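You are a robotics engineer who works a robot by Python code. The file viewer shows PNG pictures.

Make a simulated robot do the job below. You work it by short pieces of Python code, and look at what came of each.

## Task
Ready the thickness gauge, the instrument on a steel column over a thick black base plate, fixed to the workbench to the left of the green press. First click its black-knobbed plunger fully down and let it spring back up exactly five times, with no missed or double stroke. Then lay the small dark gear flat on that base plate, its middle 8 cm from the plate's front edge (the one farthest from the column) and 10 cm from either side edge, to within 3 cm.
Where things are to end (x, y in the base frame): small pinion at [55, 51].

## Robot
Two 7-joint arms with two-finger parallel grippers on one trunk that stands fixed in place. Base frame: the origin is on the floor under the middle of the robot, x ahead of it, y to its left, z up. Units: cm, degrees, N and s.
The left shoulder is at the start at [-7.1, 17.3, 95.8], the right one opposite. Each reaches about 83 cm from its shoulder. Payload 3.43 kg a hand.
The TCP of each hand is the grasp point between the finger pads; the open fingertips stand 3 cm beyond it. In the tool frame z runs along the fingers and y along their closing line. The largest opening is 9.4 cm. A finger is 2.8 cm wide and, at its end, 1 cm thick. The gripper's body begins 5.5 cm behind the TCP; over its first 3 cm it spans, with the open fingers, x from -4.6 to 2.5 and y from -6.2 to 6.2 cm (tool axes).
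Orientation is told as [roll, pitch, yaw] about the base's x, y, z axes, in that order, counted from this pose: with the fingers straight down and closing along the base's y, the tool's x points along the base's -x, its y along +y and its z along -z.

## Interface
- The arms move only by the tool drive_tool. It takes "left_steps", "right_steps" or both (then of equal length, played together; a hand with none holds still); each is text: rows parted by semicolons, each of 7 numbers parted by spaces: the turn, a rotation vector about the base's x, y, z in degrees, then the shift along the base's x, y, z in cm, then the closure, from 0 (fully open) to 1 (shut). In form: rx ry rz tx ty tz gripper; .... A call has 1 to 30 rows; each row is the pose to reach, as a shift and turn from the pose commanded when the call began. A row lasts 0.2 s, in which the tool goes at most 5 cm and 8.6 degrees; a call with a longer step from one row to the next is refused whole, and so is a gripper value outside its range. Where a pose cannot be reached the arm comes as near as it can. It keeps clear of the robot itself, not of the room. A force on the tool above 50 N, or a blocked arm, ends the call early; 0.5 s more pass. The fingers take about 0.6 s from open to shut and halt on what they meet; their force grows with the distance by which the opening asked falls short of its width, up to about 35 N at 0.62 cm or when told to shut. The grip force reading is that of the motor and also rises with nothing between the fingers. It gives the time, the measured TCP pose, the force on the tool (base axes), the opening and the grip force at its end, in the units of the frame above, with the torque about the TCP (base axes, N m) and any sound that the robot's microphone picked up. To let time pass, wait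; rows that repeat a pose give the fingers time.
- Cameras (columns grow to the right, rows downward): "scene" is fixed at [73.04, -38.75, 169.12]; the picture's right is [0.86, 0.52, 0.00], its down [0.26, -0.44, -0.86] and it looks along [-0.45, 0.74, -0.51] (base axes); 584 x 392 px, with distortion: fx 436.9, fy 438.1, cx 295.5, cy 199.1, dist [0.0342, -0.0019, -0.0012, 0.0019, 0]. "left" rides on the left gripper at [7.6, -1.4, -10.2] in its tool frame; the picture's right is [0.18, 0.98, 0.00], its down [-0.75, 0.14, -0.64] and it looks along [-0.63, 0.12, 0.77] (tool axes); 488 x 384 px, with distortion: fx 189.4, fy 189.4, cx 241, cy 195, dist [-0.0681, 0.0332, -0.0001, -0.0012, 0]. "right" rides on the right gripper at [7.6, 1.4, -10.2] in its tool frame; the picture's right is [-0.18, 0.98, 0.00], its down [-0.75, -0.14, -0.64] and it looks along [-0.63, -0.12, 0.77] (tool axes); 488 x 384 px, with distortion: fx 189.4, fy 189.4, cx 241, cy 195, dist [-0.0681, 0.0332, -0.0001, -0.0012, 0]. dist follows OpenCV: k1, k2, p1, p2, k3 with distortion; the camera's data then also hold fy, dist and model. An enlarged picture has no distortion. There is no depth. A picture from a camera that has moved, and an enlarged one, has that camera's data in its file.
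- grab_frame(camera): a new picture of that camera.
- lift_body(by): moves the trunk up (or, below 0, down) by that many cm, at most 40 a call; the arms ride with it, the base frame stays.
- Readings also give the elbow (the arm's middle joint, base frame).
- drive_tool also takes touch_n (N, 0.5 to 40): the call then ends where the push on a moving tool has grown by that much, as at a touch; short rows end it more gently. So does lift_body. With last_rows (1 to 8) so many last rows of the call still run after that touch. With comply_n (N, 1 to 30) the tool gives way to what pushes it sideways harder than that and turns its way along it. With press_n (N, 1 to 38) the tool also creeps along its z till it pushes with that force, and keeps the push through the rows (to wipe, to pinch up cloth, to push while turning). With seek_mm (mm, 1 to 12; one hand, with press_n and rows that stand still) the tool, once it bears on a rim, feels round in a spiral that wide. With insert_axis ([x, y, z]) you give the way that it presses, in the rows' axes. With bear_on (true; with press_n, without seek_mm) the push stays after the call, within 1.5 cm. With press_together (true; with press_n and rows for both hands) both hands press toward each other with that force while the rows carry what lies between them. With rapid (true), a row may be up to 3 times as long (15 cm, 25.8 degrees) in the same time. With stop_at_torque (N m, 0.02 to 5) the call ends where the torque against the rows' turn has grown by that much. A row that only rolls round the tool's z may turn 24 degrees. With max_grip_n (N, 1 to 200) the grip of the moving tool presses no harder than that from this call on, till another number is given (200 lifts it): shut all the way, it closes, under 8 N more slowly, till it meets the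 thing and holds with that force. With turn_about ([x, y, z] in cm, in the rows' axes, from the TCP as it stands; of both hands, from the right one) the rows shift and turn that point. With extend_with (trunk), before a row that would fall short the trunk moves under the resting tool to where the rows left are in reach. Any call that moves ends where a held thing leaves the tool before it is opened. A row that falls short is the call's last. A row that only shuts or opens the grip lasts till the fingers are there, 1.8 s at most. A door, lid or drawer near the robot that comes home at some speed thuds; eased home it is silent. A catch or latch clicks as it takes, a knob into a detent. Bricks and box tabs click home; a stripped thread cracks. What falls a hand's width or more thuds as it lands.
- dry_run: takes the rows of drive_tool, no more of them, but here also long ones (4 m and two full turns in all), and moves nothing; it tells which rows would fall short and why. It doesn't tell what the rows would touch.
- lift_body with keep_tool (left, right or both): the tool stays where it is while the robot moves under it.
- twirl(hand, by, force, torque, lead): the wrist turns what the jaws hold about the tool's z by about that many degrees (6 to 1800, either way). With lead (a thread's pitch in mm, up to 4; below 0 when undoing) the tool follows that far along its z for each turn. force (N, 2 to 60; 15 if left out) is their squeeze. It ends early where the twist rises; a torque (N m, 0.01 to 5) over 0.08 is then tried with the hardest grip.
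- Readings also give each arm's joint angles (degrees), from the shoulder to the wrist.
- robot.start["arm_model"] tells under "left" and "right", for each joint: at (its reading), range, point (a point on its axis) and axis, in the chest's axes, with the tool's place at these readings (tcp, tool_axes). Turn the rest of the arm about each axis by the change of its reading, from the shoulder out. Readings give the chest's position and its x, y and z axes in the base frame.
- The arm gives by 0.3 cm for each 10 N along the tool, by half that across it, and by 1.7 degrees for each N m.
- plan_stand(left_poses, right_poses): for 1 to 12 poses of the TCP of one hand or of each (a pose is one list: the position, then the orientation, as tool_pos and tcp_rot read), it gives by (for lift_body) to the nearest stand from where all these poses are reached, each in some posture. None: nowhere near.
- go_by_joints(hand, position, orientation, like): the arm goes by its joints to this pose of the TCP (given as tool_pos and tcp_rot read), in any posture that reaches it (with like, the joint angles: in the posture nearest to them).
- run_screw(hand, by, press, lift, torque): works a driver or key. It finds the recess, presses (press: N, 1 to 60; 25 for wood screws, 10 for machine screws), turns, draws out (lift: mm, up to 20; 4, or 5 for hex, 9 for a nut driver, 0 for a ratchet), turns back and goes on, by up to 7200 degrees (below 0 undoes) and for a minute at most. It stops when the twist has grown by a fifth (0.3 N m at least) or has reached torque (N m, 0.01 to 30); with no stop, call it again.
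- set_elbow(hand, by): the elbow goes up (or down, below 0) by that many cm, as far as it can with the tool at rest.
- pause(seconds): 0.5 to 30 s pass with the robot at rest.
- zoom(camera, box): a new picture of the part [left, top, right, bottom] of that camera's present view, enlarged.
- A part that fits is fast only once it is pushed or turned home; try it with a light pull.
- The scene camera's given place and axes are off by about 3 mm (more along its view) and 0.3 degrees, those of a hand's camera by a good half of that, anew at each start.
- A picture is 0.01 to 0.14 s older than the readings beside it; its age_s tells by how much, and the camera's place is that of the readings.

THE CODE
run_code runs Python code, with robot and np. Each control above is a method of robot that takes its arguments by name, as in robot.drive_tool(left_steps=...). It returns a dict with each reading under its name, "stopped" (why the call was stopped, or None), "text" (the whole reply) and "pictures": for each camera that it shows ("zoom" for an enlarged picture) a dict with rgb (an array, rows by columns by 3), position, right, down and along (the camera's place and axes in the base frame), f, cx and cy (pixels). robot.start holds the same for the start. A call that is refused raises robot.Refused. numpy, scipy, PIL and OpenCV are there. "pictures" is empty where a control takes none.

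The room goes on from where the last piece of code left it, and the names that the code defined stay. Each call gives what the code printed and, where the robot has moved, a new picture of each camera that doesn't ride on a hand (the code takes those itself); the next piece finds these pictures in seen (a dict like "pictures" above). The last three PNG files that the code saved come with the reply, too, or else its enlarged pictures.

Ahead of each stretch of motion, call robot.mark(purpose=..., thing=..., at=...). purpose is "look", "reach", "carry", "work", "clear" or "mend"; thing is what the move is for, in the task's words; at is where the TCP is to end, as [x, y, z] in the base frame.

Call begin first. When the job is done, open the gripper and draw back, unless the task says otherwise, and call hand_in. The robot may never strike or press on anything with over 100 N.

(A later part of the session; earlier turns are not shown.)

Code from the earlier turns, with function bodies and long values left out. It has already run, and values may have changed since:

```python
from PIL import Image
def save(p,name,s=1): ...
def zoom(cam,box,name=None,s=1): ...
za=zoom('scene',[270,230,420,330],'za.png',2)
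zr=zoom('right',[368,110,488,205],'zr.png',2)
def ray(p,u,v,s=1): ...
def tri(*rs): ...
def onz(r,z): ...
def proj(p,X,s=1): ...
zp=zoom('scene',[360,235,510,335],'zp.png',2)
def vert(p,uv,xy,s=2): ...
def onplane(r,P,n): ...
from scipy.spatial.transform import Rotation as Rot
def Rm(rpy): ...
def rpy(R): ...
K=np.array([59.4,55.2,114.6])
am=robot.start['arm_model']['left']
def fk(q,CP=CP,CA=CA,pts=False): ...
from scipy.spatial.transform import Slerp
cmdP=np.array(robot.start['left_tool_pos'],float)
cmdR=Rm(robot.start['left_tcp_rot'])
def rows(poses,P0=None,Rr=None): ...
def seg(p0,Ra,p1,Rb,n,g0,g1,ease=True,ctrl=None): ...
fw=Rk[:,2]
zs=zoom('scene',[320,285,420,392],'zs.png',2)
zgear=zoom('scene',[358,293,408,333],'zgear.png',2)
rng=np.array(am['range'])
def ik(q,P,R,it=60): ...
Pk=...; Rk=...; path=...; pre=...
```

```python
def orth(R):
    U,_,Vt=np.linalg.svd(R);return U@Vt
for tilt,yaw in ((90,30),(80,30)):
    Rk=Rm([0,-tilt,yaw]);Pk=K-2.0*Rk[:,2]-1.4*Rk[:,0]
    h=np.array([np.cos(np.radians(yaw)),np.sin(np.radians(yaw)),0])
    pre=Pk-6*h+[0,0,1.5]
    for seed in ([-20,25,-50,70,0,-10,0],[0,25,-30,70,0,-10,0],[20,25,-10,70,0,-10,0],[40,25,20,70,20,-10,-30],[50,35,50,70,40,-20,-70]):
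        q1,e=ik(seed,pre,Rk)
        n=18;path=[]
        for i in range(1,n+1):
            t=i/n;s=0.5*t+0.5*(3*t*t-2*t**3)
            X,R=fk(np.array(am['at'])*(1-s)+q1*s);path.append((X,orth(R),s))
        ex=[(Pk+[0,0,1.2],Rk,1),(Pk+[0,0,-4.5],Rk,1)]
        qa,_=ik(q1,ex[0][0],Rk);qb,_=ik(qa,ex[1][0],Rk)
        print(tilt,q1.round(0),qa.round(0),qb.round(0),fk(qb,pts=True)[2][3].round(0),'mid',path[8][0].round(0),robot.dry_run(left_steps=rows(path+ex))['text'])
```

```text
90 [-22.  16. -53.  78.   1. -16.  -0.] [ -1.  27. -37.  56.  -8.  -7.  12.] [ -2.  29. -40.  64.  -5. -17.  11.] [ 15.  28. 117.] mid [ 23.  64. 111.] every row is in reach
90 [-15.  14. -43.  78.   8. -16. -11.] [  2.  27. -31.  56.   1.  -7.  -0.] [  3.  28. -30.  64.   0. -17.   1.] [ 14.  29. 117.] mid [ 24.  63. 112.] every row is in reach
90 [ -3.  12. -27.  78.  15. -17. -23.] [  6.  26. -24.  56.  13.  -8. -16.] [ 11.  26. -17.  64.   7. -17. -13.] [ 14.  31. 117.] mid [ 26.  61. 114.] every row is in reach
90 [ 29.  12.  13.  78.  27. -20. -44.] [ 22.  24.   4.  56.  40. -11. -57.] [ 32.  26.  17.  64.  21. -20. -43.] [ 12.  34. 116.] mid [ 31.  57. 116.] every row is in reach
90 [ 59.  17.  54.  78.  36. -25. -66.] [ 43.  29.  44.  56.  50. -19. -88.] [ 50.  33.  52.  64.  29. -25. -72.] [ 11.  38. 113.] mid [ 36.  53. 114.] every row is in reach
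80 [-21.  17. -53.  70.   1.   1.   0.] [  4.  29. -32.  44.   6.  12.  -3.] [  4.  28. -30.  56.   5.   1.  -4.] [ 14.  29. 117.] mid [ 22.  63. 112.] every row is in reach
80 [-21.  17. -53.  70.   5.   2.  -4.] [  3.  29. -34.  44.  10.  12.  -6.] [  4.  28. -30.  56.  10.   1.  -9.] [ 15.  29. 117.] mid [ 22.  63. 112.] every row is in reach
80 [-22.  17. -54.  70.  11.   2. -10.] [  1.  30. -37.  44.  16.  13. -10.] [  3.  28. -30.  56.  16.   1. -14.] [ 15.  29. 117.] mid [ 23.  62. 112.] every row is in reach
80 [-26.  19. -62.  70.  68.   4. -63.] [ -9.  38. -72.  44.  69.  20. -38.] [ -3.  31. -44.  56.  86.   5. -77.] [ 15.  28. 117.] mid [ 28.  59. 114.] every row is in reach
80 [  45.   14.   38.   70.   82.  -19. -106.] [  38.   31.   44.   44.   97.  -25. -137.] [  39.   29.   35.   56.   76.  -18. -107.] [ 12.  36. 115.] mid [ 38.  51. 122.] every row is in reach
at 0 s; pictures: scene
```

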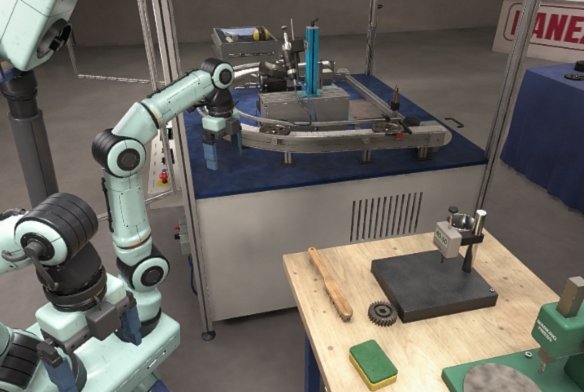

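```python
Rk=Rm([0,-90,30]);fw=Rk[:,2]
Pk=K-1.6*fw+[0,0,1.4]
path=seg(cmdP,cmdR,Pk+[0,0,2],Rk,16,0,1,ctrl=np.array([29,52,118.]))
d=robot.dry_run(left_steps=rows(path+[(Pk,Rk,1),(Pk+[0,0,-2],Rk,1),(Pk+[0,0,-4.5],Rk,1)]))['text'];print(d)
def go(path,**kw):
    global cmdP,cmdR,last
    last=robot.drive_tool(left_steps=rows(path),**kw)
    if last['stopped']:
        cmdP=np.array(last['left_tool_pos'],float);cmdR=path[-1][1]
    else:
        cmdP=np.array(path[-1][0],float);cmdR=path[-1][1]
    print('\n'.join(x for x in last['text'].split('\n') if not x.startswith('right_')));print('stopped:',last['stopped'],'cmd',cmdP)
    return last
if d=='every row is in reach':
    robot.mark(purpose='reach',thing="thickness gauge's black-knobbed plunger",at=[float(x) for x in path[-1][0]])
    go(path)
    L1=robot.grab_frame(camera='left')['pictures']['left'];save(L1,'l.png',2)
    u,v=proj(L1,K-[0,0,2]);print(u,v)
    zl1=zoom('left',[int(u-75),max(0,int(v-60)),int(u+75),max(0,int(v-60))+120],'zl1.png',2)
    zg1=zoom('scene',[410,186,510,276],'zg1.png',2)
```

```text
every row is in reach
time: 4.5
left_tool_pos: [58.02, 54.49, 117.92]
left_tcp_rot: [-120.1, -89.9, 150.0]
left_wrist_force: [-0.8, -0.3, -0.3]
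left_moment: [0.01, 0.0, 0.01]
left_finger_gap: 0.03
left_grasp_force: 25.3
left_joint angles: [27.1, 25.8, 14.1, 52.8, -128.6, 11.9, 106.6]
left_elbow: [12.47, 33.44, 116.4]
left joints allow a turn about the tool's z of: [330.0, -150.0]
trunk travel left (down, up): [-23.7, 9.9]
chest position: [-10.04, -0.05, 96.27]
chest axes: [[0.9855, 0.0, -0.1694], [0.0, 1.0, 0.0], [0.1694, 0.0, 0.9855]]
stopped: None cmd [ 58.01  54.4  118.  ]
256.2000444112228 94.96412886325878
at 5 s; pictures: scene, l.png, zl1.png, zg1.png
```

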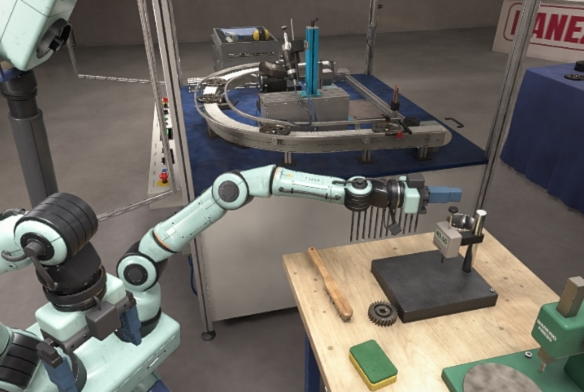

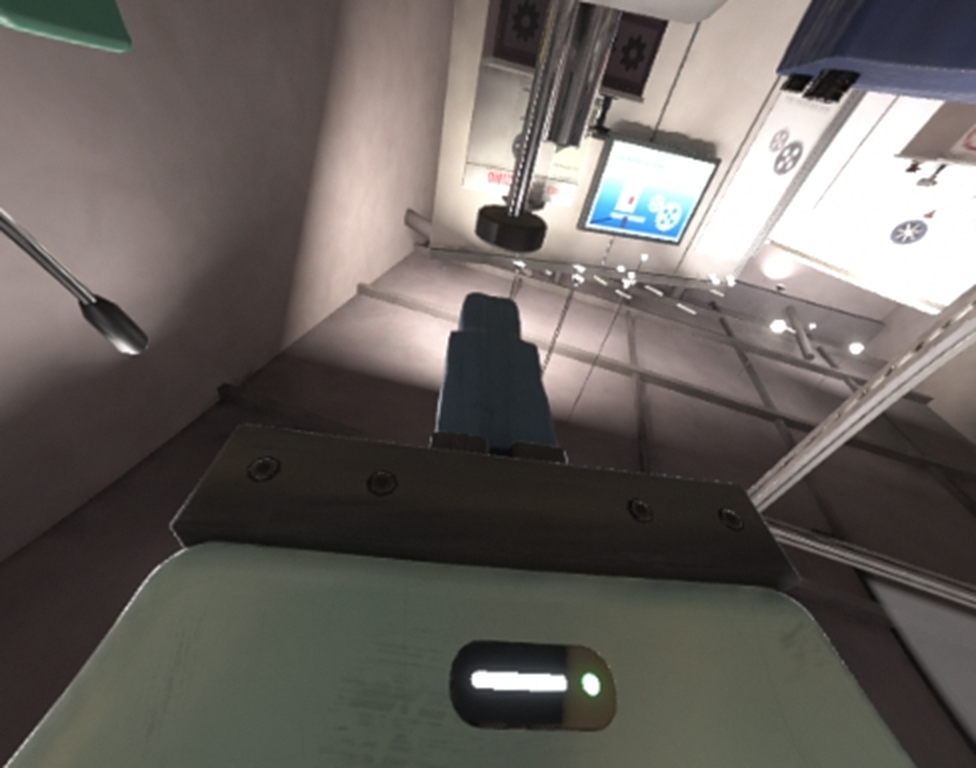

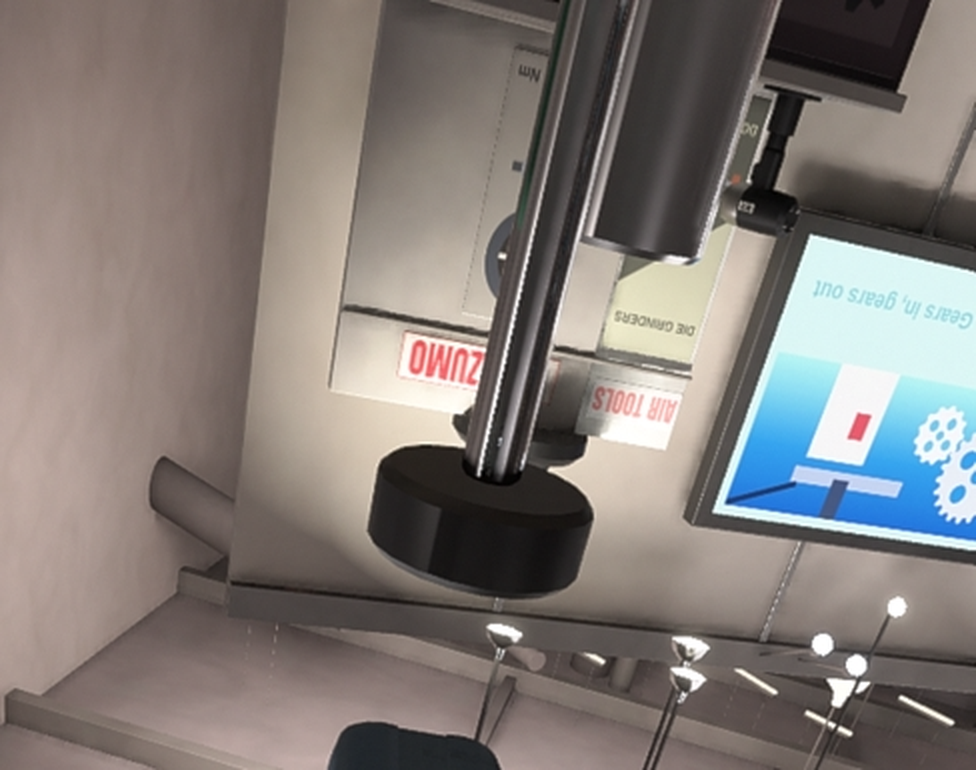

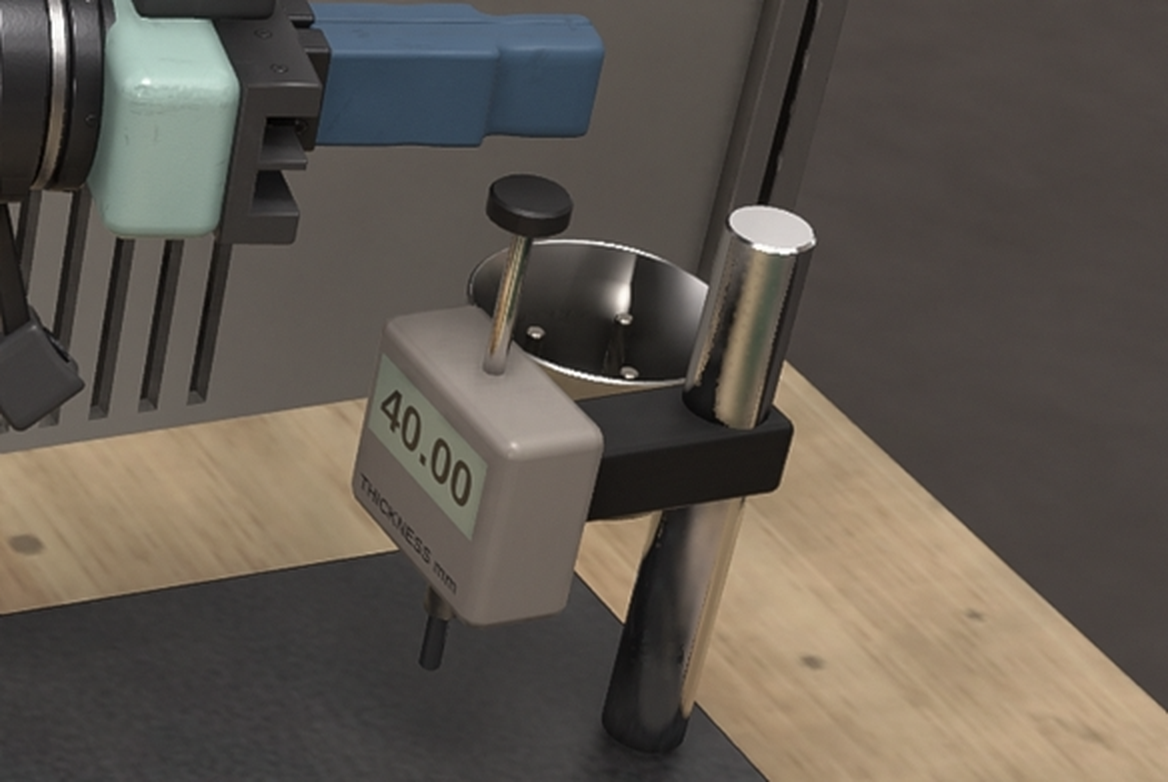

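```python
print('knob mid',tri(ray(zg1,529,205,2),ray(zl1,481,521,2)))
print('col top',tri(ray(zg1,771,229,2),ray(zl1,641,248,2)))
P=np.array(last['left_tool_pos'])
for y in (-1,1):
    X=P+3*Rk[:,2]+1.4*Rk[:,0]+y*Rk[:,1];print(X,proj(zg1,X,2),proj(zl1,X,2))
Kc=tri(ray(zg1,529,205,2),ray(zl1,481,521,2))[0]
print('in tool',Rk.T@(Kc-P))
# camera housing corners in tool frame (on the plane y=-1.4)
for uv in [(22,431),(83,385),(30,312)]:
    for yy in (-1.4,-3):
        X=onplane(ray(zg1,*uv,2),P+yy*Rk[:,1],Rk[:,1]);print(uv,Rk.T@(X-P))
print(robot.dry_run(left_steps=rows([(cmdP+[0,0,-i*0.5],Rk,1) for i in range(1,15)]))['text'])
print(ray(L1,115,325,2))
```

```text
knob mid (array([ 59.43,  55.62, 113.87]), [0.19, 0.19])
col top (array([ 64.93,  61.43, 111.87]), [0.08, 0.08])
[ 61.12  55.12 116.52] [609.53 153.27] [327.84 707.3 ]
[ 60.12  56.86 116.52] [586.83 114.65] [487.43 735.74]
in tool [4.05 0.27 1.79]
(22, 431) [ 10.33  -1.4  -11.53]
(22, 431) [  9.2   -3.   -11.94]
(83, 385) [  8.77  -1.4  -10.04]
(83, 385) [  7.66  -3.   -10.48]
(30, 312) [  6.39  -1.4  -11.77]
(30, 312) [  5.33  -3.   -12.17]
every row is in reach
(array([ 49.81,  48.13, 110.34]), array([ 0.85, -0.23,  0.48]))
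at 5 s; pictures: scene
```

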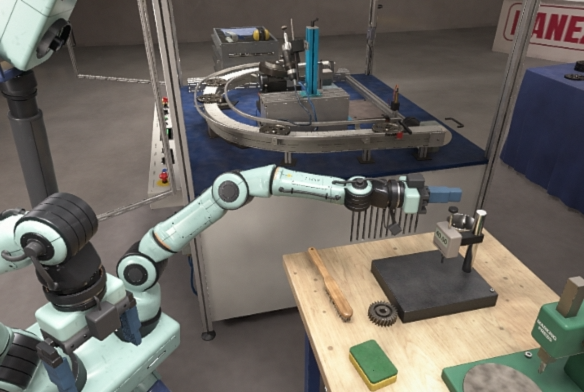

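```python
top=cmdP+0.25*Rk[:,1]+0.35*Rk[:,2]
p0=cmdP.copy()
path=[(p0+(top-p0)*a+[0,0,-dz],Rk,1) for a,dz in ((0.4,0.7),(0.8,1.4),(1,1.9))]
path+=[(top+[0,0,-1.9-0.2*i],Rk,1) for i in range(1,25)]
robot.mark(purpose='work',thing="black-knobbed plunger, stroke 1 down",at=[float(x) for x in top+[0,0,-6.3]])
go(path,touch_n=10)
zg2=zoom('scene',[410,186,510,276],'zg2.png',2)
L2=robot.grab_frame(camera='left')['pictures']['left'];save(L2,'l.png',2)
```

```text
time: 10.5
left_tool_pos: [58.27, 54.77, 111.7]
left_tcp_rot: [-169.2, -89.5, -160.8]
left_wrist_force: [1.3, 1.0, 6.7]
left_moment: [0.03, -0.09, -0.01]
left_finger_gap: 0.03
left_grasp_force: 25.7
left_joint angles: [39.3, 29.6, 31.1, 61.3, -155.1, 20.8, 124.6]
left_elbow: [11.64, 36.01, 114.39]
left joints allow a turn about the tool's z of: [320.0, -140.0]
trunk travel left (down, up): [-23.7, 9.9]
chest position: [-10.05, -0.08, 96.28]
chest axes: [[0.9856, 0.0, -0.1693], [0.0, 1.0, 0.0003], [0.1693, -0.0003, 0.9856]]
stopped: None cmd [ 58.19  54.79 111.3 ]
at 10 s; pictures: scene, zg2.png, l.png
```

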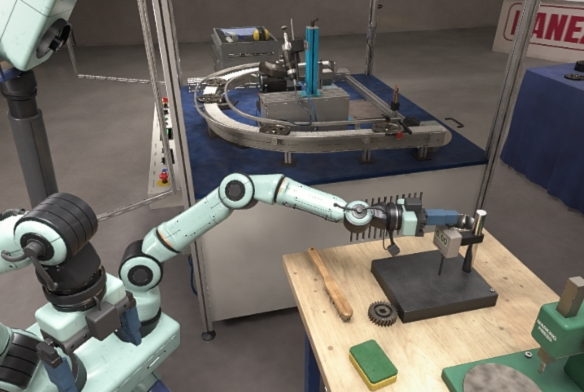

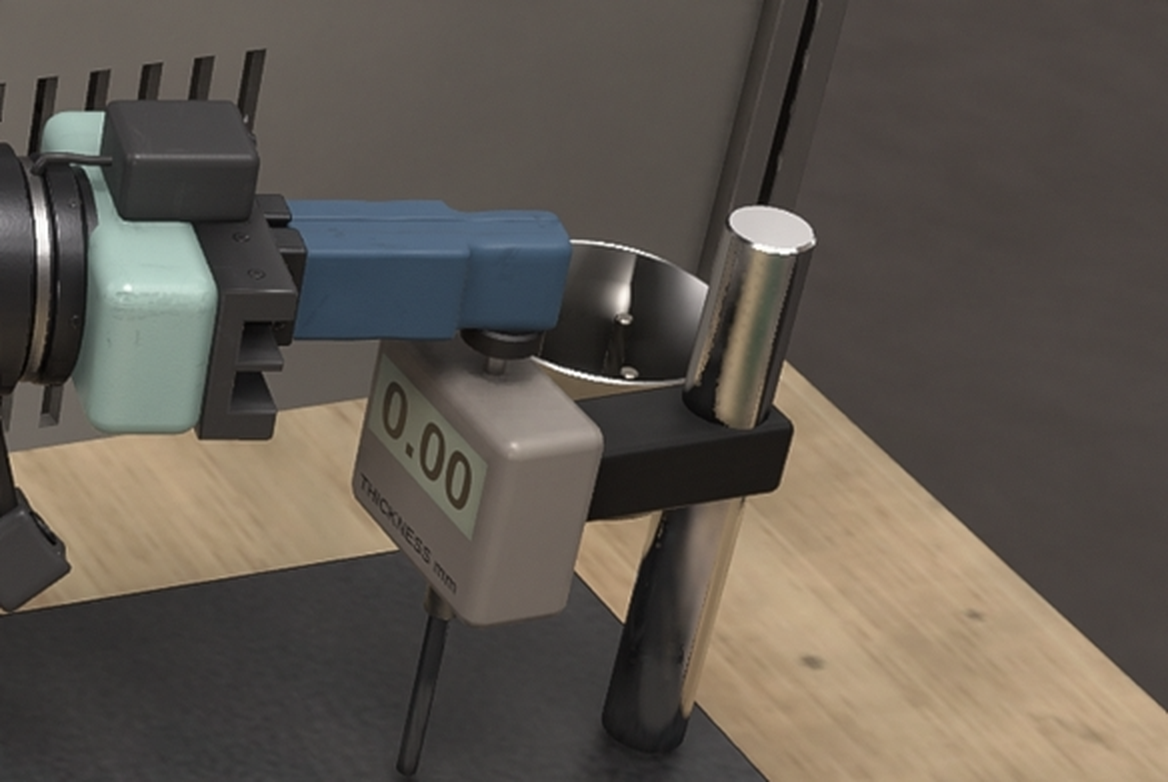

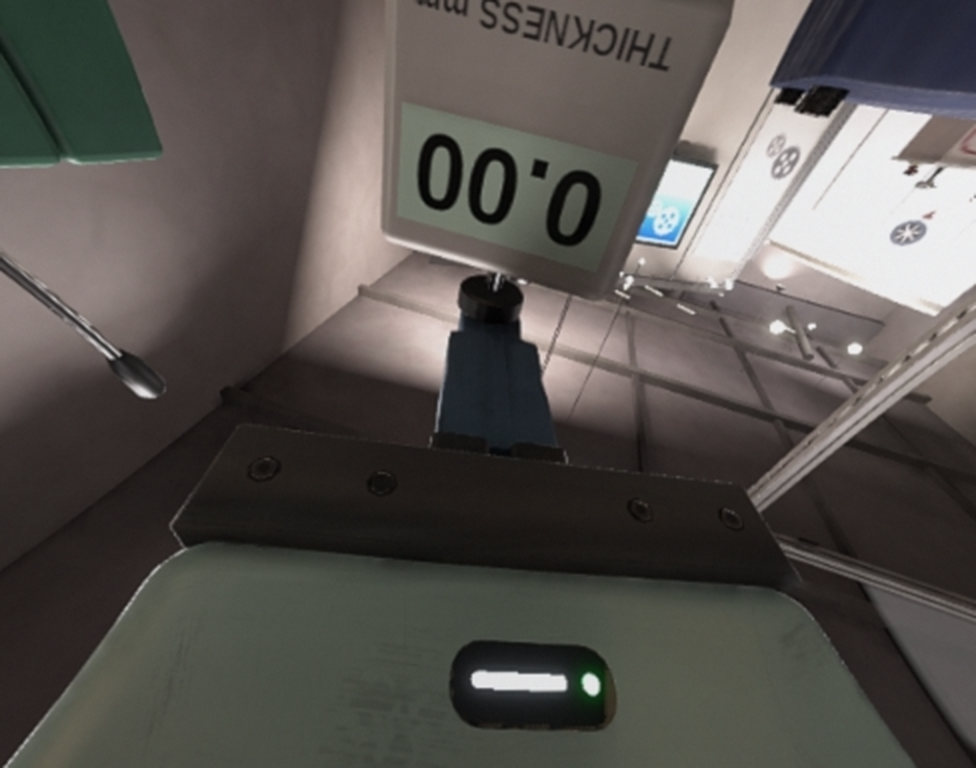

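```python
def up():
    p=cmdP.copy();dz=116.5-p[2]
    return [(np.array([top[0],top[1],p[2]+dz*a]),Rk,1) for a in (0.2,0.5,0.8,1)]
robot.mark(purpose='work',thing="black-knobbed plunger, let it spring back (1)",at=[float(top[0]),float(top[1]),116.5])
go(up())
zg3=zoom('scene',[410,186,510,276],'zg3.png',2)
cyc=[]
for k in range(4):
    cyc+=[(np.array([top[0],top[1],z]),Rk,1) for z in (114.8,113,111.3,113,114.8,116.5)]
print(robot.dry_run(left_steps=rows(cyc))['text'])
```

```text
time: 11.8
left_tool_pos: [58.25, 54.89, 116.43]
left_tcp_rot: [-127.7, -90.0, 157.8]
left_wrist_force: [-0.5, -0.6, 0.1]
left_moment: [-0.01, 0.0, 0.01]
left_finger_gap: 0.03
left_grasp_force: 26.1
left_joint angles: [31.2, 27.2, 20.3, 53.8, -135.3, 13.6, 110.0]
left_elbow: [12.26, 34.14, 115.67]
left joints allow a turn about the tool's z of: [330.0, -150.0]
trunk travel left (down, up): [-23.7, 9.9]
chest position: [-10.03, -0.05, 96.27]
chest axes: [[0.9855, 0.0, -0.1695], [0.0, 1.0, 0.0], [0.1695, 0.0, 0.9855]]
stopped: None cmd [ 58.19  54.79 116.5 ]
every row is in reach
at 12 s; pictures: scene, zg3.png
```

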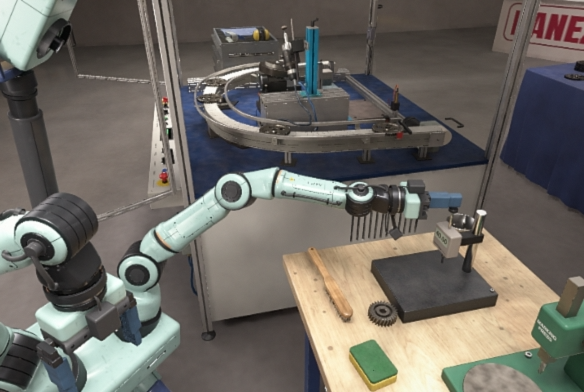

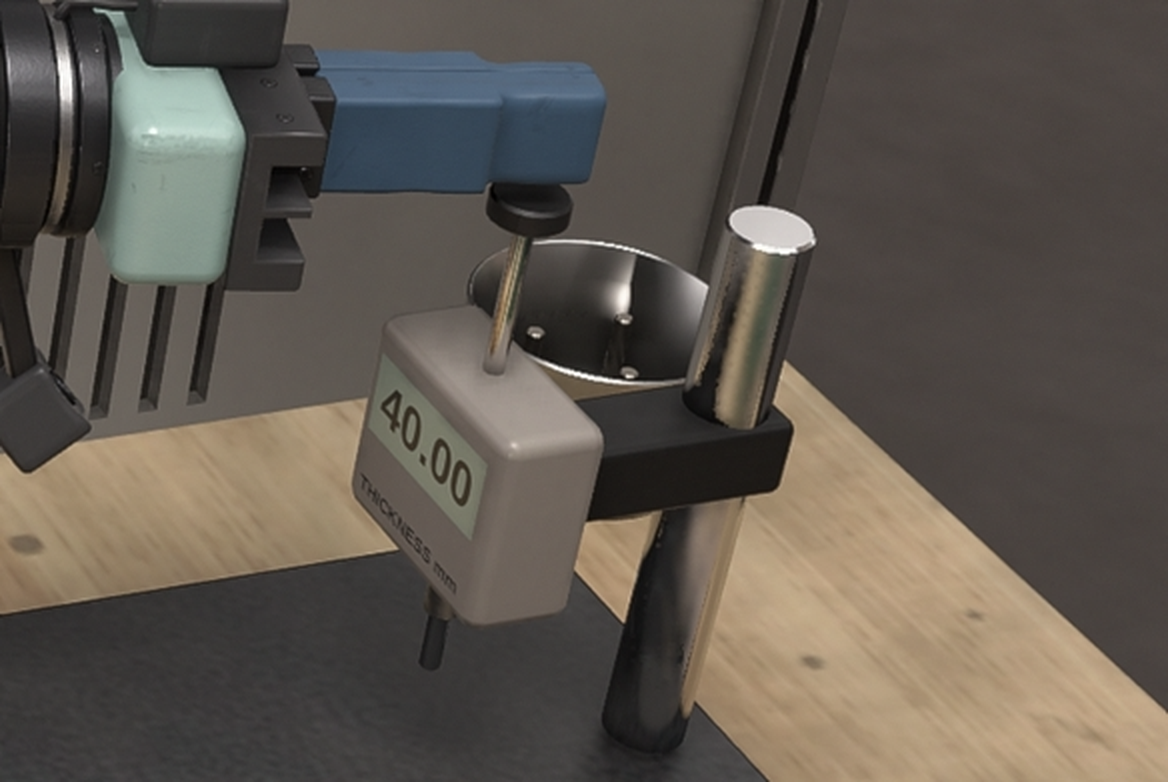

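```python
def disp(z): return z['rgb'][172:272,180:250].astype(float)
ref0,ref40=disp(zg2),disp(zg3)
log=[];count=1
def check(tag):
    z=zoom('scene',[410,186,510,276]);d=disp(z)
    a,b=np.abs(d-ref0).mean(),np.abs(d-ref40).mean()
    log.append(z['rgb'][20:391,160:330]);print(tag,'diff to 0.00: %.2f, to 40.00: %.2f'%(a,b),last['left_tool_pos'],last['left_wrist_force'],last['left_joint angles'],last['stopped'],[x for x in last['text'].split('\n') if 'sound' in x or 'click' in x])
    return a,b
import io,contextlib
def quiet(path,**kw):
    with contextlib.redirect_stdout(io.StringIO()): return go(path,**kw)
def down(): return [(np.array([top[0],top[1],z]),Rk,1) for z in (115.7,114.6,113.4,112.4,111.8,111.5,111.25)]
def stroke(lift=True):
    global count
    n=count+1
    robot.mark(purpose='work',thing="black-knobbed plunger, stroke %d down"%n,at=[float(top[0]),float(top[1]),111.7])
    quiet(down());a,b=check('down %d'%n)
    if last['stopped'] or a>b/2 or last['left_tool_pos'][2]>111.8: return False
    count=n
    if not lift: return True
    robot.mark(purpose='work',thing="black-knobbed plunger, let it spring back (%d)"%n,at=[float(top[0]),float(top[1]),116.5])
    quiet(up());a,b=check('up %d'%n)
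    return b<a/2
for k in range(2):
    if not stroke(): print('halt');break
print(count)
Image.fromarray(np.hstack(log)).resize((170*len(log)*3//2,371*3//2),Image.LANCZOS).save('log.png')
```

```text
down 2 diff to 0.00: 1.03, to 40.00: 23.44 [58.28, 54.85, 111.69] [2.2, 0.4, 8.6] [38.9, 29.5, 30.3, 61.2, -155.6, 20.6, 125.6] None []
up 2 diff to 0.00: 23.59, to 40.00: 0.88 [58.21, 54.85, 116.43] [-0.4, 0.8, -0.2] [30.0, 27.2, 18.4, 53.2, -134.5, 13.0, 110.2] None []
down 3 diff to 0.00: 0.88, to 40.00: 23.67 [58.09, 54.82, 111.68] [2.3, 1.8, 8.2] [39.5, 29.7, 31.6, 61.1, -155.1, 20.8, 124.2] None []
up 3 diff to 0.00: 23.82, to 40.00: 0.85 [58.22, 54.88, 116.54] [0.4, -0.6, -0.2] [31.1, 27.3, 20.3, 53.5, -134.4, 13.4, 109.1] None []
3
at 18 s; pictures: scene, log.png
```

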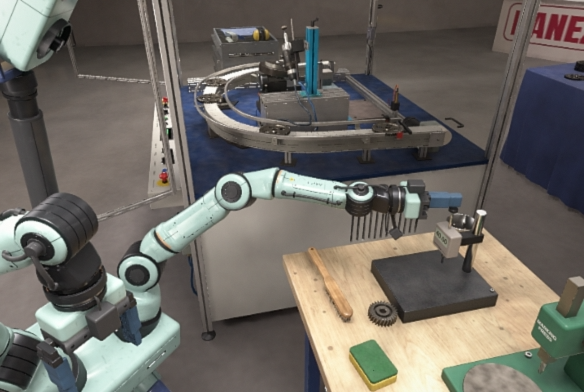

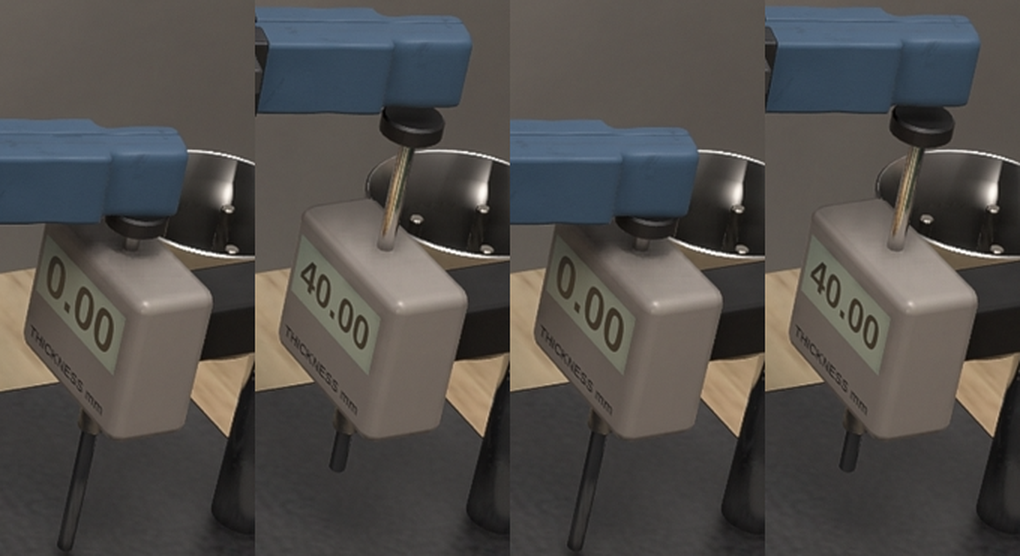

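```python
log=[]
while count<5:
    if not stroke(): print('halt');break
print(count)
Image.fromarray(np.hstack(log)).resize((170*len(log)*3//2,371*3//2),Image.LANCZOS).save('log.png')
# gear fit
tips=[(546,147),(612,155),(678,172),(740,202),(791,238),(831,282),(858,328),(868,378),(862,428),(839,472),(800,510),(747,539),(685,554),(617,558),(547,549),(479,529),(418,498),(366,459),(327,413),(303,364),(297,313),(307,266),(332,224),(372,190),(422,165),(482,150)]
bot=[(798,607),(750,639),(695,659),(630,669),(561,666),(492,651),(428,624),(372,587),(329,544),(299,496),(286,447)]
def circ(P):
    P=np.array(P)[:,:2];A=np.c_[2*P,np.ones(len(P))];s=np.linalg.lstsq(A,(P**2).sum(1),rcond=None)[0];return s[:2],np.sqrt(s[2]+s[:2]@s[:2])
for z in (90.1,90.4): print('bot',z,circ([onz(ray(zgear,*uv,2),z) for uv in bot]))
for z in (92,92.2,92.4,92.6,92.8): print('top',z,circ([onz(ray(zgear,*uv,2),z) for uv in tips]))
print('sponge',[onz(ray(zs,*uv,2),93.3) for uv in [(435,460),(607,397),(787,635),(600,718)]])
print('brush end',tri(ray(zs,420,225,2),ray(zr,925,215,2)))
print('bristle foot',onz(ray(zs,405,275,2),90.3))
print('tip on plate',vert(zg2,(406,771),Kc))
```

```text
down 4 diff to 0.00: 0.93, to 40.00: 23.54 [58.08, 54.91, 111.65] [1.9, 0.9, 6.9] [38.9, 29.4, 30.2, 61.3, -155.6, 20.7, 125.6] None []
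up 4 diff to 0.00: 23.63, to 40.00: 0.83 [58.14, 54.85, 116.37] [-0.7, -0.3, -0.8] [30.5, 27.2, 19.0, 53.6, -135.5, 13.2, 110.9] None []
down 5 diff to 0.00: 0.89, to 40.00: 23.62 [58.26, 54.8, 111.58] [2.2, 0.9, 7.3] [39.7, 29.7, 31.7, 61.2, -155.3, 20.9, 124.4] None []
up 5 diff to 0.00: 23.58, to 40.00: 0.87 [58.19, 54.87, 116.4] [0.7, -0.3, -0.2] [31.5, 27.3, 20.9, 53.8, -135.3, 13.7, 109.7] None []
5
bot 90.1 (array([51.01, 38.15]), np.float64(3.4325589260535283))
bot 90.4 (array([51.1 , 37.86]), np.float64(3.415281463093161))
top 92 (array([51.03, 38.17]), np.float64(3.465149624210085))
top 92.2 (array([51.08, 37.97]), np.float64(3.45715756672629))
top 92.4 (array([51.14, 37.77]), np.float64(3.448663677535195))
top 92.6 (array([51.2 , 37.57]), np.float64(3.437756394890104))
top 92.8 (array([51.25, 37.37]), np.float64(3.4299001010084518))
sponge [array([49.32, 22.88, 93.3 ]), array([52.72, 27.69, 93.3 ]), array([60.25, 22.43, 93.3 ]), array([56.85, 17.28, 93.3 ])]
brush end (array([45.08, 30.69, 93.3 ]), [0.33, 0.33])
bristle foot [44.35 31.64 90.3 ]
tip on plate [59.32 55.6  94.19]
at 24 s; pictures: scene, log.png
```

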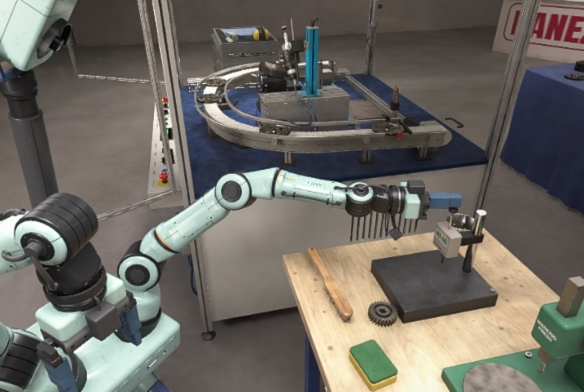

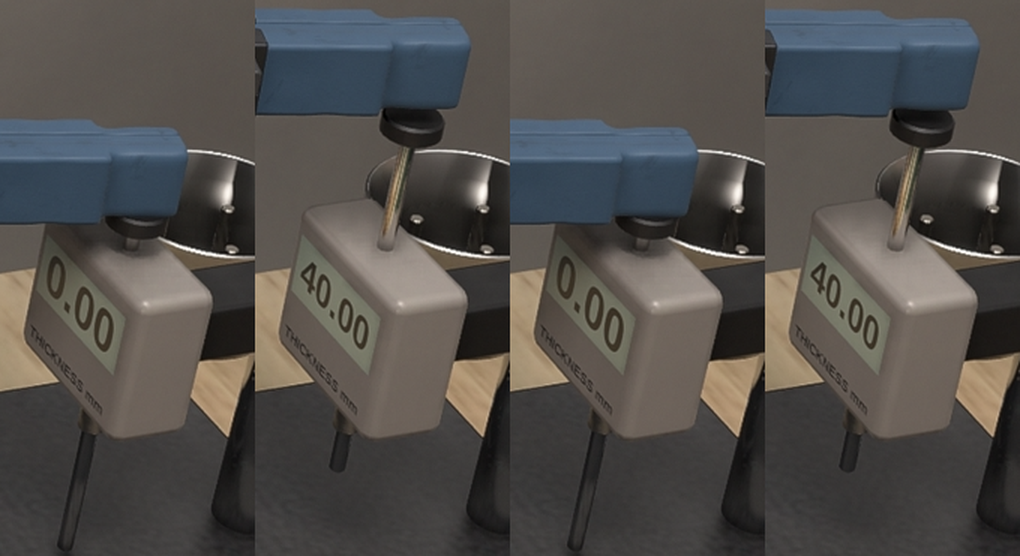

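```python
E1=np.array([1,1,0])/2**.5;E2=np.array([-1,1,0])/2**.5;Z=np.array([0,0,1.])
M0=np.array([49.2,45.3,0])
def hand_pts(g):
    w=4.7*(1-g);P=[]
    for s in (-1,1):
        for y in (w,w+1.3):
            for x in (-1.4,1.4):
                for z in np.linspace(-5.5,3,7): P.append((x,s*y,z))
    for y in np.linspace(-6.5,6.5,7):
        for x in (-2.8,2.8):
            for z in (-5.5,-8,-11): P.append((x,y,z))
    for y in (-2,2):
        for z in (-6,-11): P.append((-4.8,y,z))
    for y in (-3.5,0.7):
        for x,z in ((10.4,-11.5),(8.8,-9.8),(6.4,-10.5),(9,-14)): P.append((x,y,z))
    for a in np.linspace(0,6.28,9):
        for z in (-13,-20): P.append((4.5*np.cos(a),4.5*np.sin(a),z))
    return np.array(P)
boxes={'plate':([0,-10,90],[25,10,94.3]),'head':([12.2,-3.6,100],[16.6,3.6,109]),'plunger':([13.1,-1.3,98],[15.7,1.3,114.5]),'brush':([-16,-10,90],[-11,20,94.6]),'table':([-22,-60,80],[50,22,90.3])}
def clear(path):
    out={}
    for p,R,g in path:
        W=p+hand_pts(g)@R.T-M0;Q=np.c_[W@E1,W@E2,W[:,2]]
        for k,(a,b) in boxes.items():
            d=np.linalg.norm(np.maximum(0,np.maximum(np.array(a)-Q,Q-np.array(b))),axis=1).min()
            out.setdefault(k,[]).append(round(float(d),1))
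    return out
G=np.array([51.1,38.0,0]);tilt=36
Rg=Rm([0,-tilt,43]);Rp=Rm([0,-tilt,32])
def hz(R):
    h=R[:,2].copy();h[2]=0;return h/np.linalg.norm(h)
Pg=G-0.95*hz(Rg)+[0,0,93.85]
Tg=np.array([54.85,50.9,0]);Pp=Tg-0.95*hz(Rp)+[0,0,97.75]
preg=Pg+[0,0,4]-1.5*hz(Rg)
n=13;sl=Slerp([0,1],Rot.from_matrix([cmdR,Rg]));path=[]
c1=cmdP-9*fw+[0,0,2];c2=preg+[-2,-1,11]
for i in range(1,n+1):
    t=i/n;s=0.6*t+0.4*(3*t*t-2*t**3)
    p=(1-s)**3*cmdP+3*s*(1-s)**2*c1+3*s*s*(1-s)*c2+s**3*preg
    r=np.clip((t-0.08)/0.88,0,1);r=0.5*r+0.5*(3*r*r-2*r**3)
    path.append((p,sl(r).as_matrix(),float(np.clip(1-(t-0.25)/0.5,0,1))))
rest=[(Pg,Rg,0),(Pg+[0,0,5.5],Rg,.3)]+seg(Pg+[0,0,5.5],Rg,Pp+[0,0,1.5],Rp,4,.3,.3)+[(Pp,Rp,0)]
for k,v in clear(path+rest).items(): print(k,v)
print(robot.dry_run(left_steps=rows(path+rest))['text'])
q=last['left_joint angles']
for p,R,g in path+rest:
    q,e=ik(q,p,R);print(p,q.round(0),round(e,2))
```

```text
plate [12.0, 12.7, 13.9, 15.5, 17.0, 16.2, 14.0, 11.6, 9.5, 7.8, 6.6, 5.0, 3.7, 1.7, 3.8, 2.3, 1.8, 1.7, 1.7, 0.2]
head [6.3, 6.2, 5.9, 6.1, 7.2, 8.9, 10.2, 12.0, 13.5, 14.6, 15.3, 15.6, 15.8, 15.9, 14.1, 11.6, 7.9, 4.5, 2.5, 3.4]
plunger [0.8, 0.7, 2.3, 4.6, 6.5, 8.8, 11.0, 12.9, 14.4, 15.5, 16.2, 16.4, 16.4, 15.8, 14.8, 12.2, 8.5, 5.0, 2.9, 4.0]
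brush [15.5, 14.9, 14.1, 13.5, 13.3, 13.2, 12.8, 12.4, 11.3, 8.6, 6.6, 5.2, 4.3, 2.2, 6.3, 7.5, 7.5, 7.8, 8.2, 6.8]
table [16.0, 16.6, 17.1, 17.5, 17.6, 17.5, 17.0, 15.5, 13.0, 10.5, 8.1, 6.0, 4.3, 0.3, 5.8, 5.8, 5.8, 5.7, 5.7, 4.2]
every row is in reach
[ 57.    53.99 116.72] [  34.   24.   24.   60. -139.   16.  113.] 0.01
[ 55.63  52.81 116.74] [  32.   19.   20.   65. -131.   16.  109.] 0.01
[ 54.22  51.22 116.43] [  28.   15.   16.   70. -118.   17.  100.] 0.01
[ 52.84  49.26 115.72] [  26.   12.   15.   75. -104.   20.   88.] 0.01
[ 51.59  47.03 114.57] [ 24.   9.  17.  78. -93.  25.  79.] 0.01
[ 50.52  44.67 112.99] [ 23.   8.  18.  81. -85.  31.  73.] 0.01
[ 49.69  42.36 111.03] [ 21.   8.  20.  83. -79.  37.  70.] 0.01
[ 49.12  40.28 108.8 ] [ 20.   9.  21.  84. -74.  42.  68.] 0.01
[ 48.8   38.57 106.4 ] [ 19.  10.  22.  84. -70.  47.  67.] 0.0
[ 48.72  37.34 103.98] [ 18.  13.  23.  83. -67.  51.  66.] 0.0
[ 48.81  36.6  101.66] [ 18.  16.  23.  81. -65.  54.  66.] 0.0
[49.03 36.3  99.58] [ 18.  18.  23.  80. -63.  55.  65.] 0.0
[49.31 36.33 97.85] [ 18.  20.  23.  79. -63.  55.  65.] 0.0
[50.41 37.35 93.85] [ 19.  24.  21.  80. -66.  51.  68.] 0.0
[50.41 37.35 99.35] [ 18.  22.  24.  73. -61.  57.  61.] 0.0
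[51.14 40.   99.33] [ 21.  23.  24.  69. -58.  56.  53.] 0.0
[52.22 43.87 99.3 ] [ 26.  27.  26.  61. -54.  55.  42.] 0.0
[53.31 47.75 99.27] [ 29.  32.  29.  50. -50.  56.  29.] 0.01
[54.04 50.4  99.25] [ 30.  37.  31.  38. -48.  59.  20.] 0.01
[54.04 50.4  97.75] [ 31.  37.  30.  42. -48.  56.  21.] 0.01
at 24 s; pictures: scene
```

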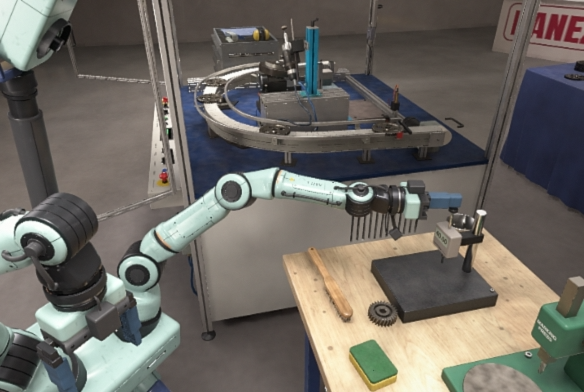

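```python
path=[];c1=cmdP-9*fw+[0,0,3.5]
for i in range(1,n+1):
    t=i/n;s=0.6*t+0.4*(3*t*t-2*t**3)
    p=(1-s)**3*cmdP+3*s*(1-s)**2*c1+3*s*s*(1-s)*c2+s**3*preg
    r=np.clip((t-0.12)/0.86,0,1);r=0.5*r+0.5*(3*r*r-2*r**3)
    path.append((p,sl(min(1,r)).as_matrix(),float(np.clip(1-(t-0.25)/0.5,0,1))))
print({k:min(v) for k,v in clear(path).items()})
d=robot.dry_run(left_steps=rows(path+rest))['text'];print(d)
if d=='every row is in reach':
    robot.mark(purpose='reach',thing='small dark gear',at=[float(x) for x in Pg])
    go(path)
    L3=robot.grab_frame(camera='left')['pictures']['left'];save(L3,'l.png',2)
    u,v=proj(L3,G+[0,0,92]);print(u,v)
    zl3=zoom('left',[int(u-90),max(0,int(v-70)),int(u+90),max(0,int(v-70))+142],'zl3.png',2)
    zs3=zoom('scene',[335,255,435,345],'zs3.png',2)
```

```text
{'plate': 3.7, 'head': 6.5, 'plunger': 1.0, 'brush': 4.3, 'table': 4.3}
every row is in reach
time: 27.4
left_tool_pos: [49.41, 36.57, 97.77]
left_tcp_rot: [0.0, -36.1, 42.9]
left_wrist_force: [0.2, -0.7, -0.4]
left_moment: [0.04, -0.02, 0.0]
left_finger_gap: 9.34
left_grasp_force: 0.1
left_joint angles: [18.2, 20.0, 22.9, 79.6, -63.0, 54.5, 65.5]
left_elbow: [10.96, 30.2, 119.36]
left joints allow a turn about the tool's z of: [240.0, -110.0]
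trunk travel left (down, up): [-23.7, 9.9]
chest position: [-10.03, -0.05, 96.26]
chest axes: [[0.9855, 0.0, -0.1696], [0.0, 1.0, 0.0], [0.1696, 0.0, 0.9855]]
stopped: None cmd [49.31 36.33 97.85]
242.69959487566308 131.08287155684417
at 27 s; pictures: scene, l.png, zl3.png, zs3.png
```

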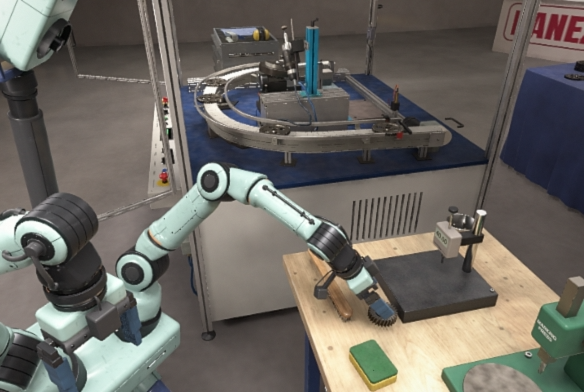

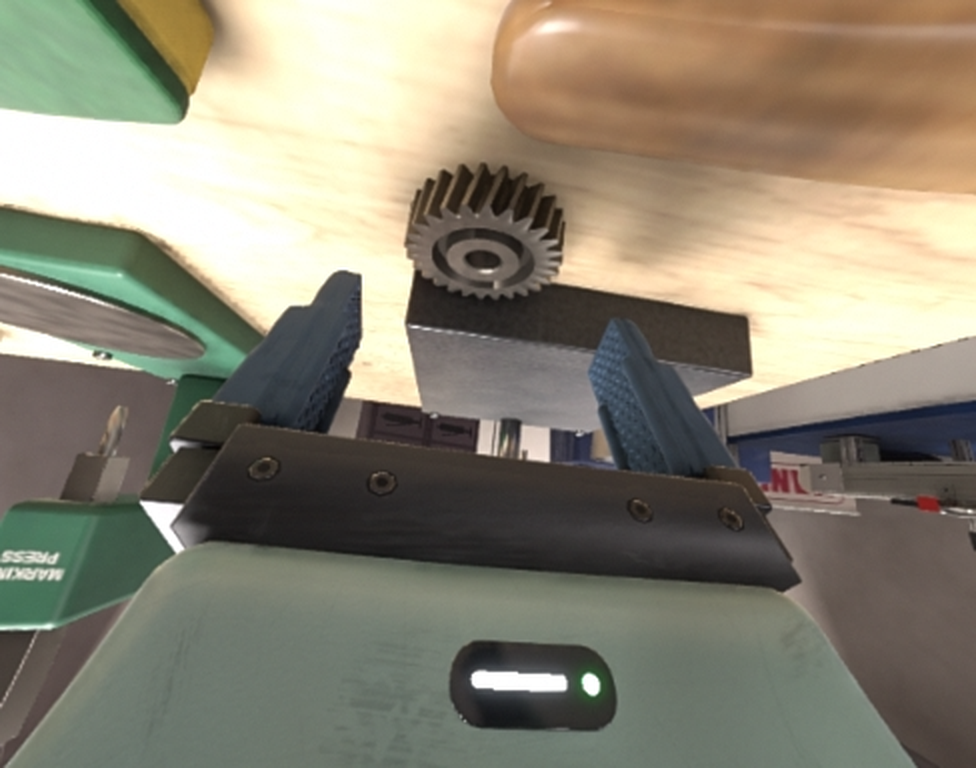

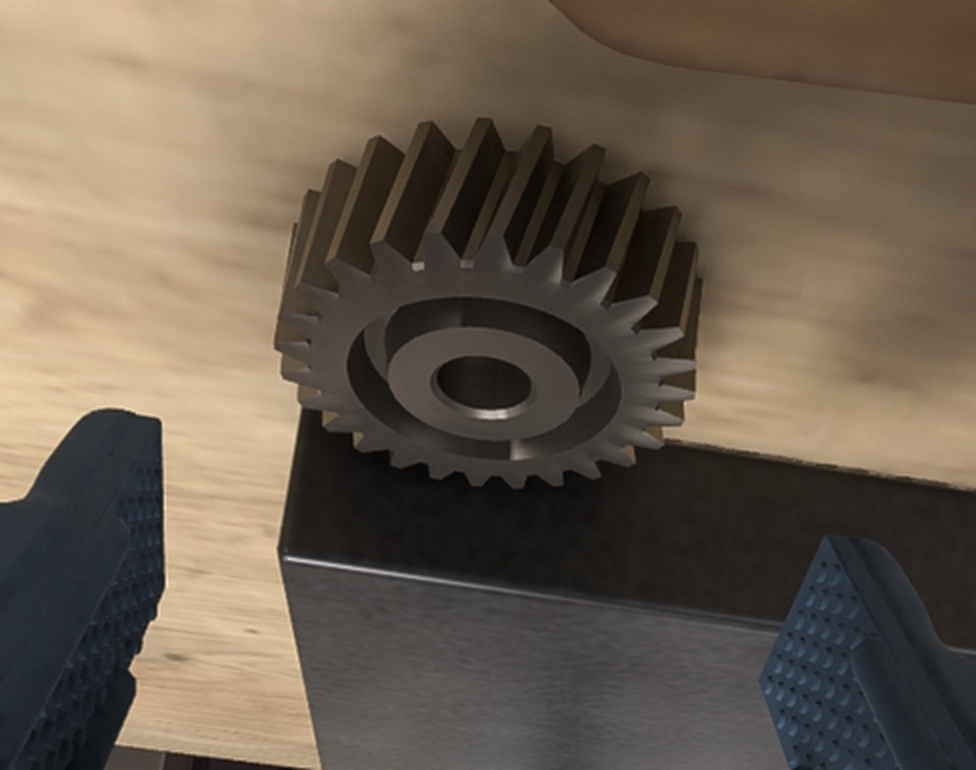

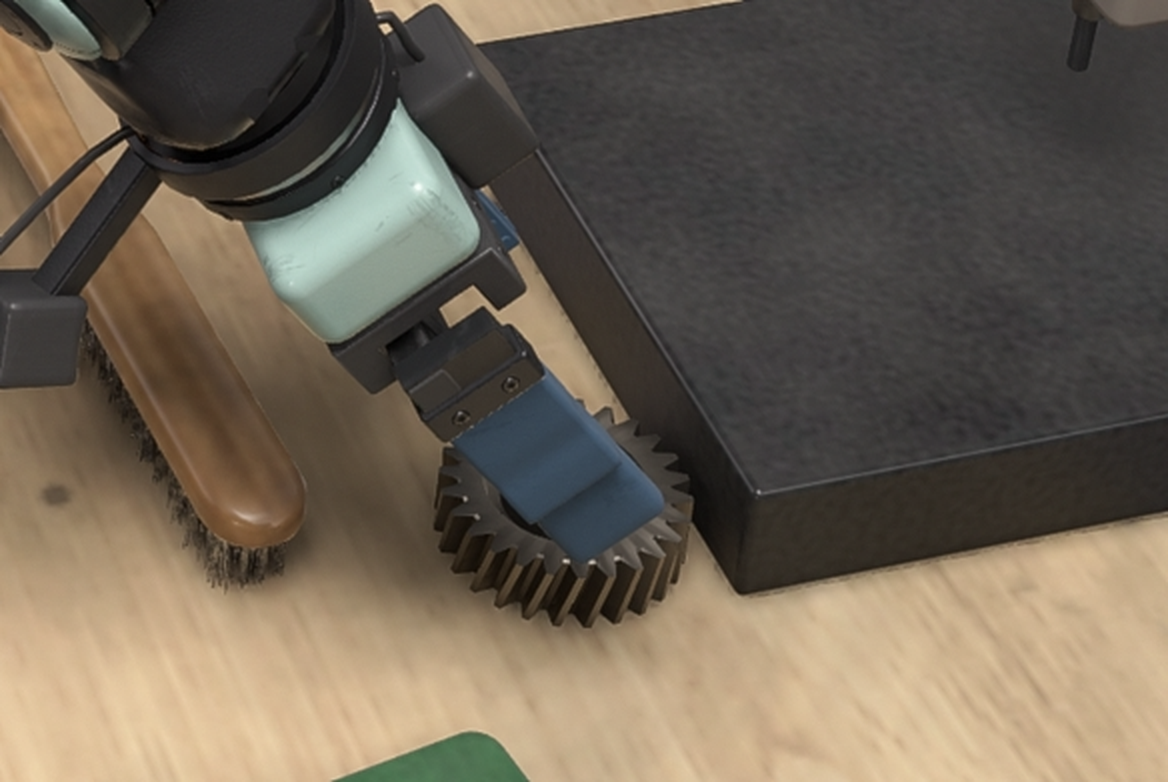

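```python
print('hub',tri(ray(zgear,582,342,2),ray(zl3,484,389,2)))
print('corner',tri(ray(zgear,1013,366,2),ray(zl3,284,555,2)))
print('corner2',tri(ray(zp,98,198,2),ray(L3,751,375,2)),tri(ray(zp,87,283,2),ray(L3,748,316,2)))
b3=[(311,190),(338,160),(378,136),(427,121),(484,118),(542,126),(597,146),(643,174),(677,207),(695,243)]
t3=[(300,286),(333,261),(379,243),(435,234),(497,235),(558,248),(612,270),(654,299),(682,331),(694,365),(692,397),(679,424),(661,444),(632,463),(597,477),(557,485),(517,488),(476,486),(436,478),(396,467),(360,450),(327,429),(301,404),(283,376),(276,346),(282,315)]
for z in (90,90.2,90.4): print('bot',z,circ([onz(ray(zl3,*uv,2),z) for uv in b3]))
for z in (92,92.2,92.4): print('top',z,circ([onz(ray(zl3,*uv,2),z) for uv in t3]))
P=np.array(last['left_tool_pos']);Rn=Rm(last['left_tcp_rot'])
for uv,y in [((160,417),-4.67),((163,592),-4.67),((828,535),4.67),((760,682),4.67)]:
    print(Rn.T@(onplane(ray(zl3,*uv,2),P+y*Rn[:,1],Rn[:,1])-P))
```

```text
hub (array([51.09, 37.91, 92.17]), [0.12, 0.12])
corner (array([56.16, 38.36, 93.98]), [0.15, 0.15])
corner2 (array([42.26, 52.54, 93.74]), [0.21, 0.21]) (array([42.21, 52.39, 90.04]), [0.17, 0.17])
bot 90 (array([51.21, 37.94]), np.float64(3.4331176147647984))
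bot 90.2 (array([51.04, 37.76]), np.float64(3.373661028465038))
bot 90.4 (array([50.87, 37.57]), np.float64(3.3157249826925446))
top 92 (array([51.12, 37.84]), np.float64(3.4161230293158975))
top 92.2 (array([50.92, 37.62]), np.float64(3.344192779130458))
top 92.4 (array([50.71, 37.39]), np.float64(3.2714228049381973))
[ 1.7  -4.67  2.61]
[-1.08 -4.67  2.6 ]
[1.87 4.67 2.21]
[-0.77  4.67  2.21]
at 27 s; pictures: none, as the robot has not moved
```

```python
G=np.array([51.15,37.93,0])
Pg=G-0.7*hz(Rg)+[0,0,93.55]
p0=cmdP.copy()
path=[(p0+(Pg-p0)*np.array([a,a,b]),Rg,0) for a,b in ((0.35,0.22),(0.7,0.48),(0.92,0.72),(1,0.88),(1,0.95),(1,1))]
robot.mark(purpose='reach',thing='small dark gear',at=[float(x) for x in Pg])
go(path,touch_n=6)
if not last['stopped']:
    go([(Pg,Rg,1)])
L4=robot.grab_frame(camera='left')['pictures']['left'];save(L4,'l.png',2)
zl4=zoom('left',[150,85,330,227],'zl4.png',2)
zs4=zoom('scene',[335,255,435,345],'zs4.png',2)
```

```text
time: 29.9
left_tool_pos: [50.63, 37.44, 93.58]
left_tcp_rot: [0.0, -36.1, 42.9]
left_wrist_force: [-0.1, -0.2, -0.3]
left_moment: [0.03, 0.05, 0.02]
left_finger_gap: 9.34
left_grasp_force: 0.1
left_joint angles: [18.7, 24.5, 20.6, 79.3, -65.9, 50.1, 68.1]
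left_elbow: [12.78, 30.84, 117.64]
left joints allow a turn about the tool's z of: [240.0, -110.0]
trunk travel left (down, up): [-23.7, 9.9]
chest position: [-10.03, -0.05, 96.26]
chest axes: [[0.9855, 0.0, -0.1696], [0.0, 1.0, 0.0], [0.1696, 0.0, 0.9855]]
stopped: None cmd [50.64 37.45 93.55]
time: 30.8
left_tool_pos: [50.63, 37.4, 93.56]
left_tcp_rot: [-0.1, -36.1, 43.0]
left_wrist_force: [-0.8, -1.1, 0.7]
left_mean force: [-0.34, -0.25, 0.19]
left_moment: [0.11, 0.0, 0.02]
left_finger_gap: 6.91
left_grasp_force: 35.5
left_joint angles: [18.7, 24.4, 20.6, 79.4, -65.9, 49.9, 68.3]
left_elbow: [12.78, 30.84, 117.64]
left joints allow a turn about the tool's z of: [240.0, -110.0]
trunk travel left (down, up): [-23.7, 9.9]
chest position: [-10.04, -0.05, 96.26]
chest axes: [[0.9855, 0.0, -0.1695], [0.0, 1.0, 0.0], [0.1695, 0.0, 0.9855]]
stopped: None cmd [50.64 37.45 93.55]
at 31 s; pictures: scene, l.png, zl4.png, zs4.png
```

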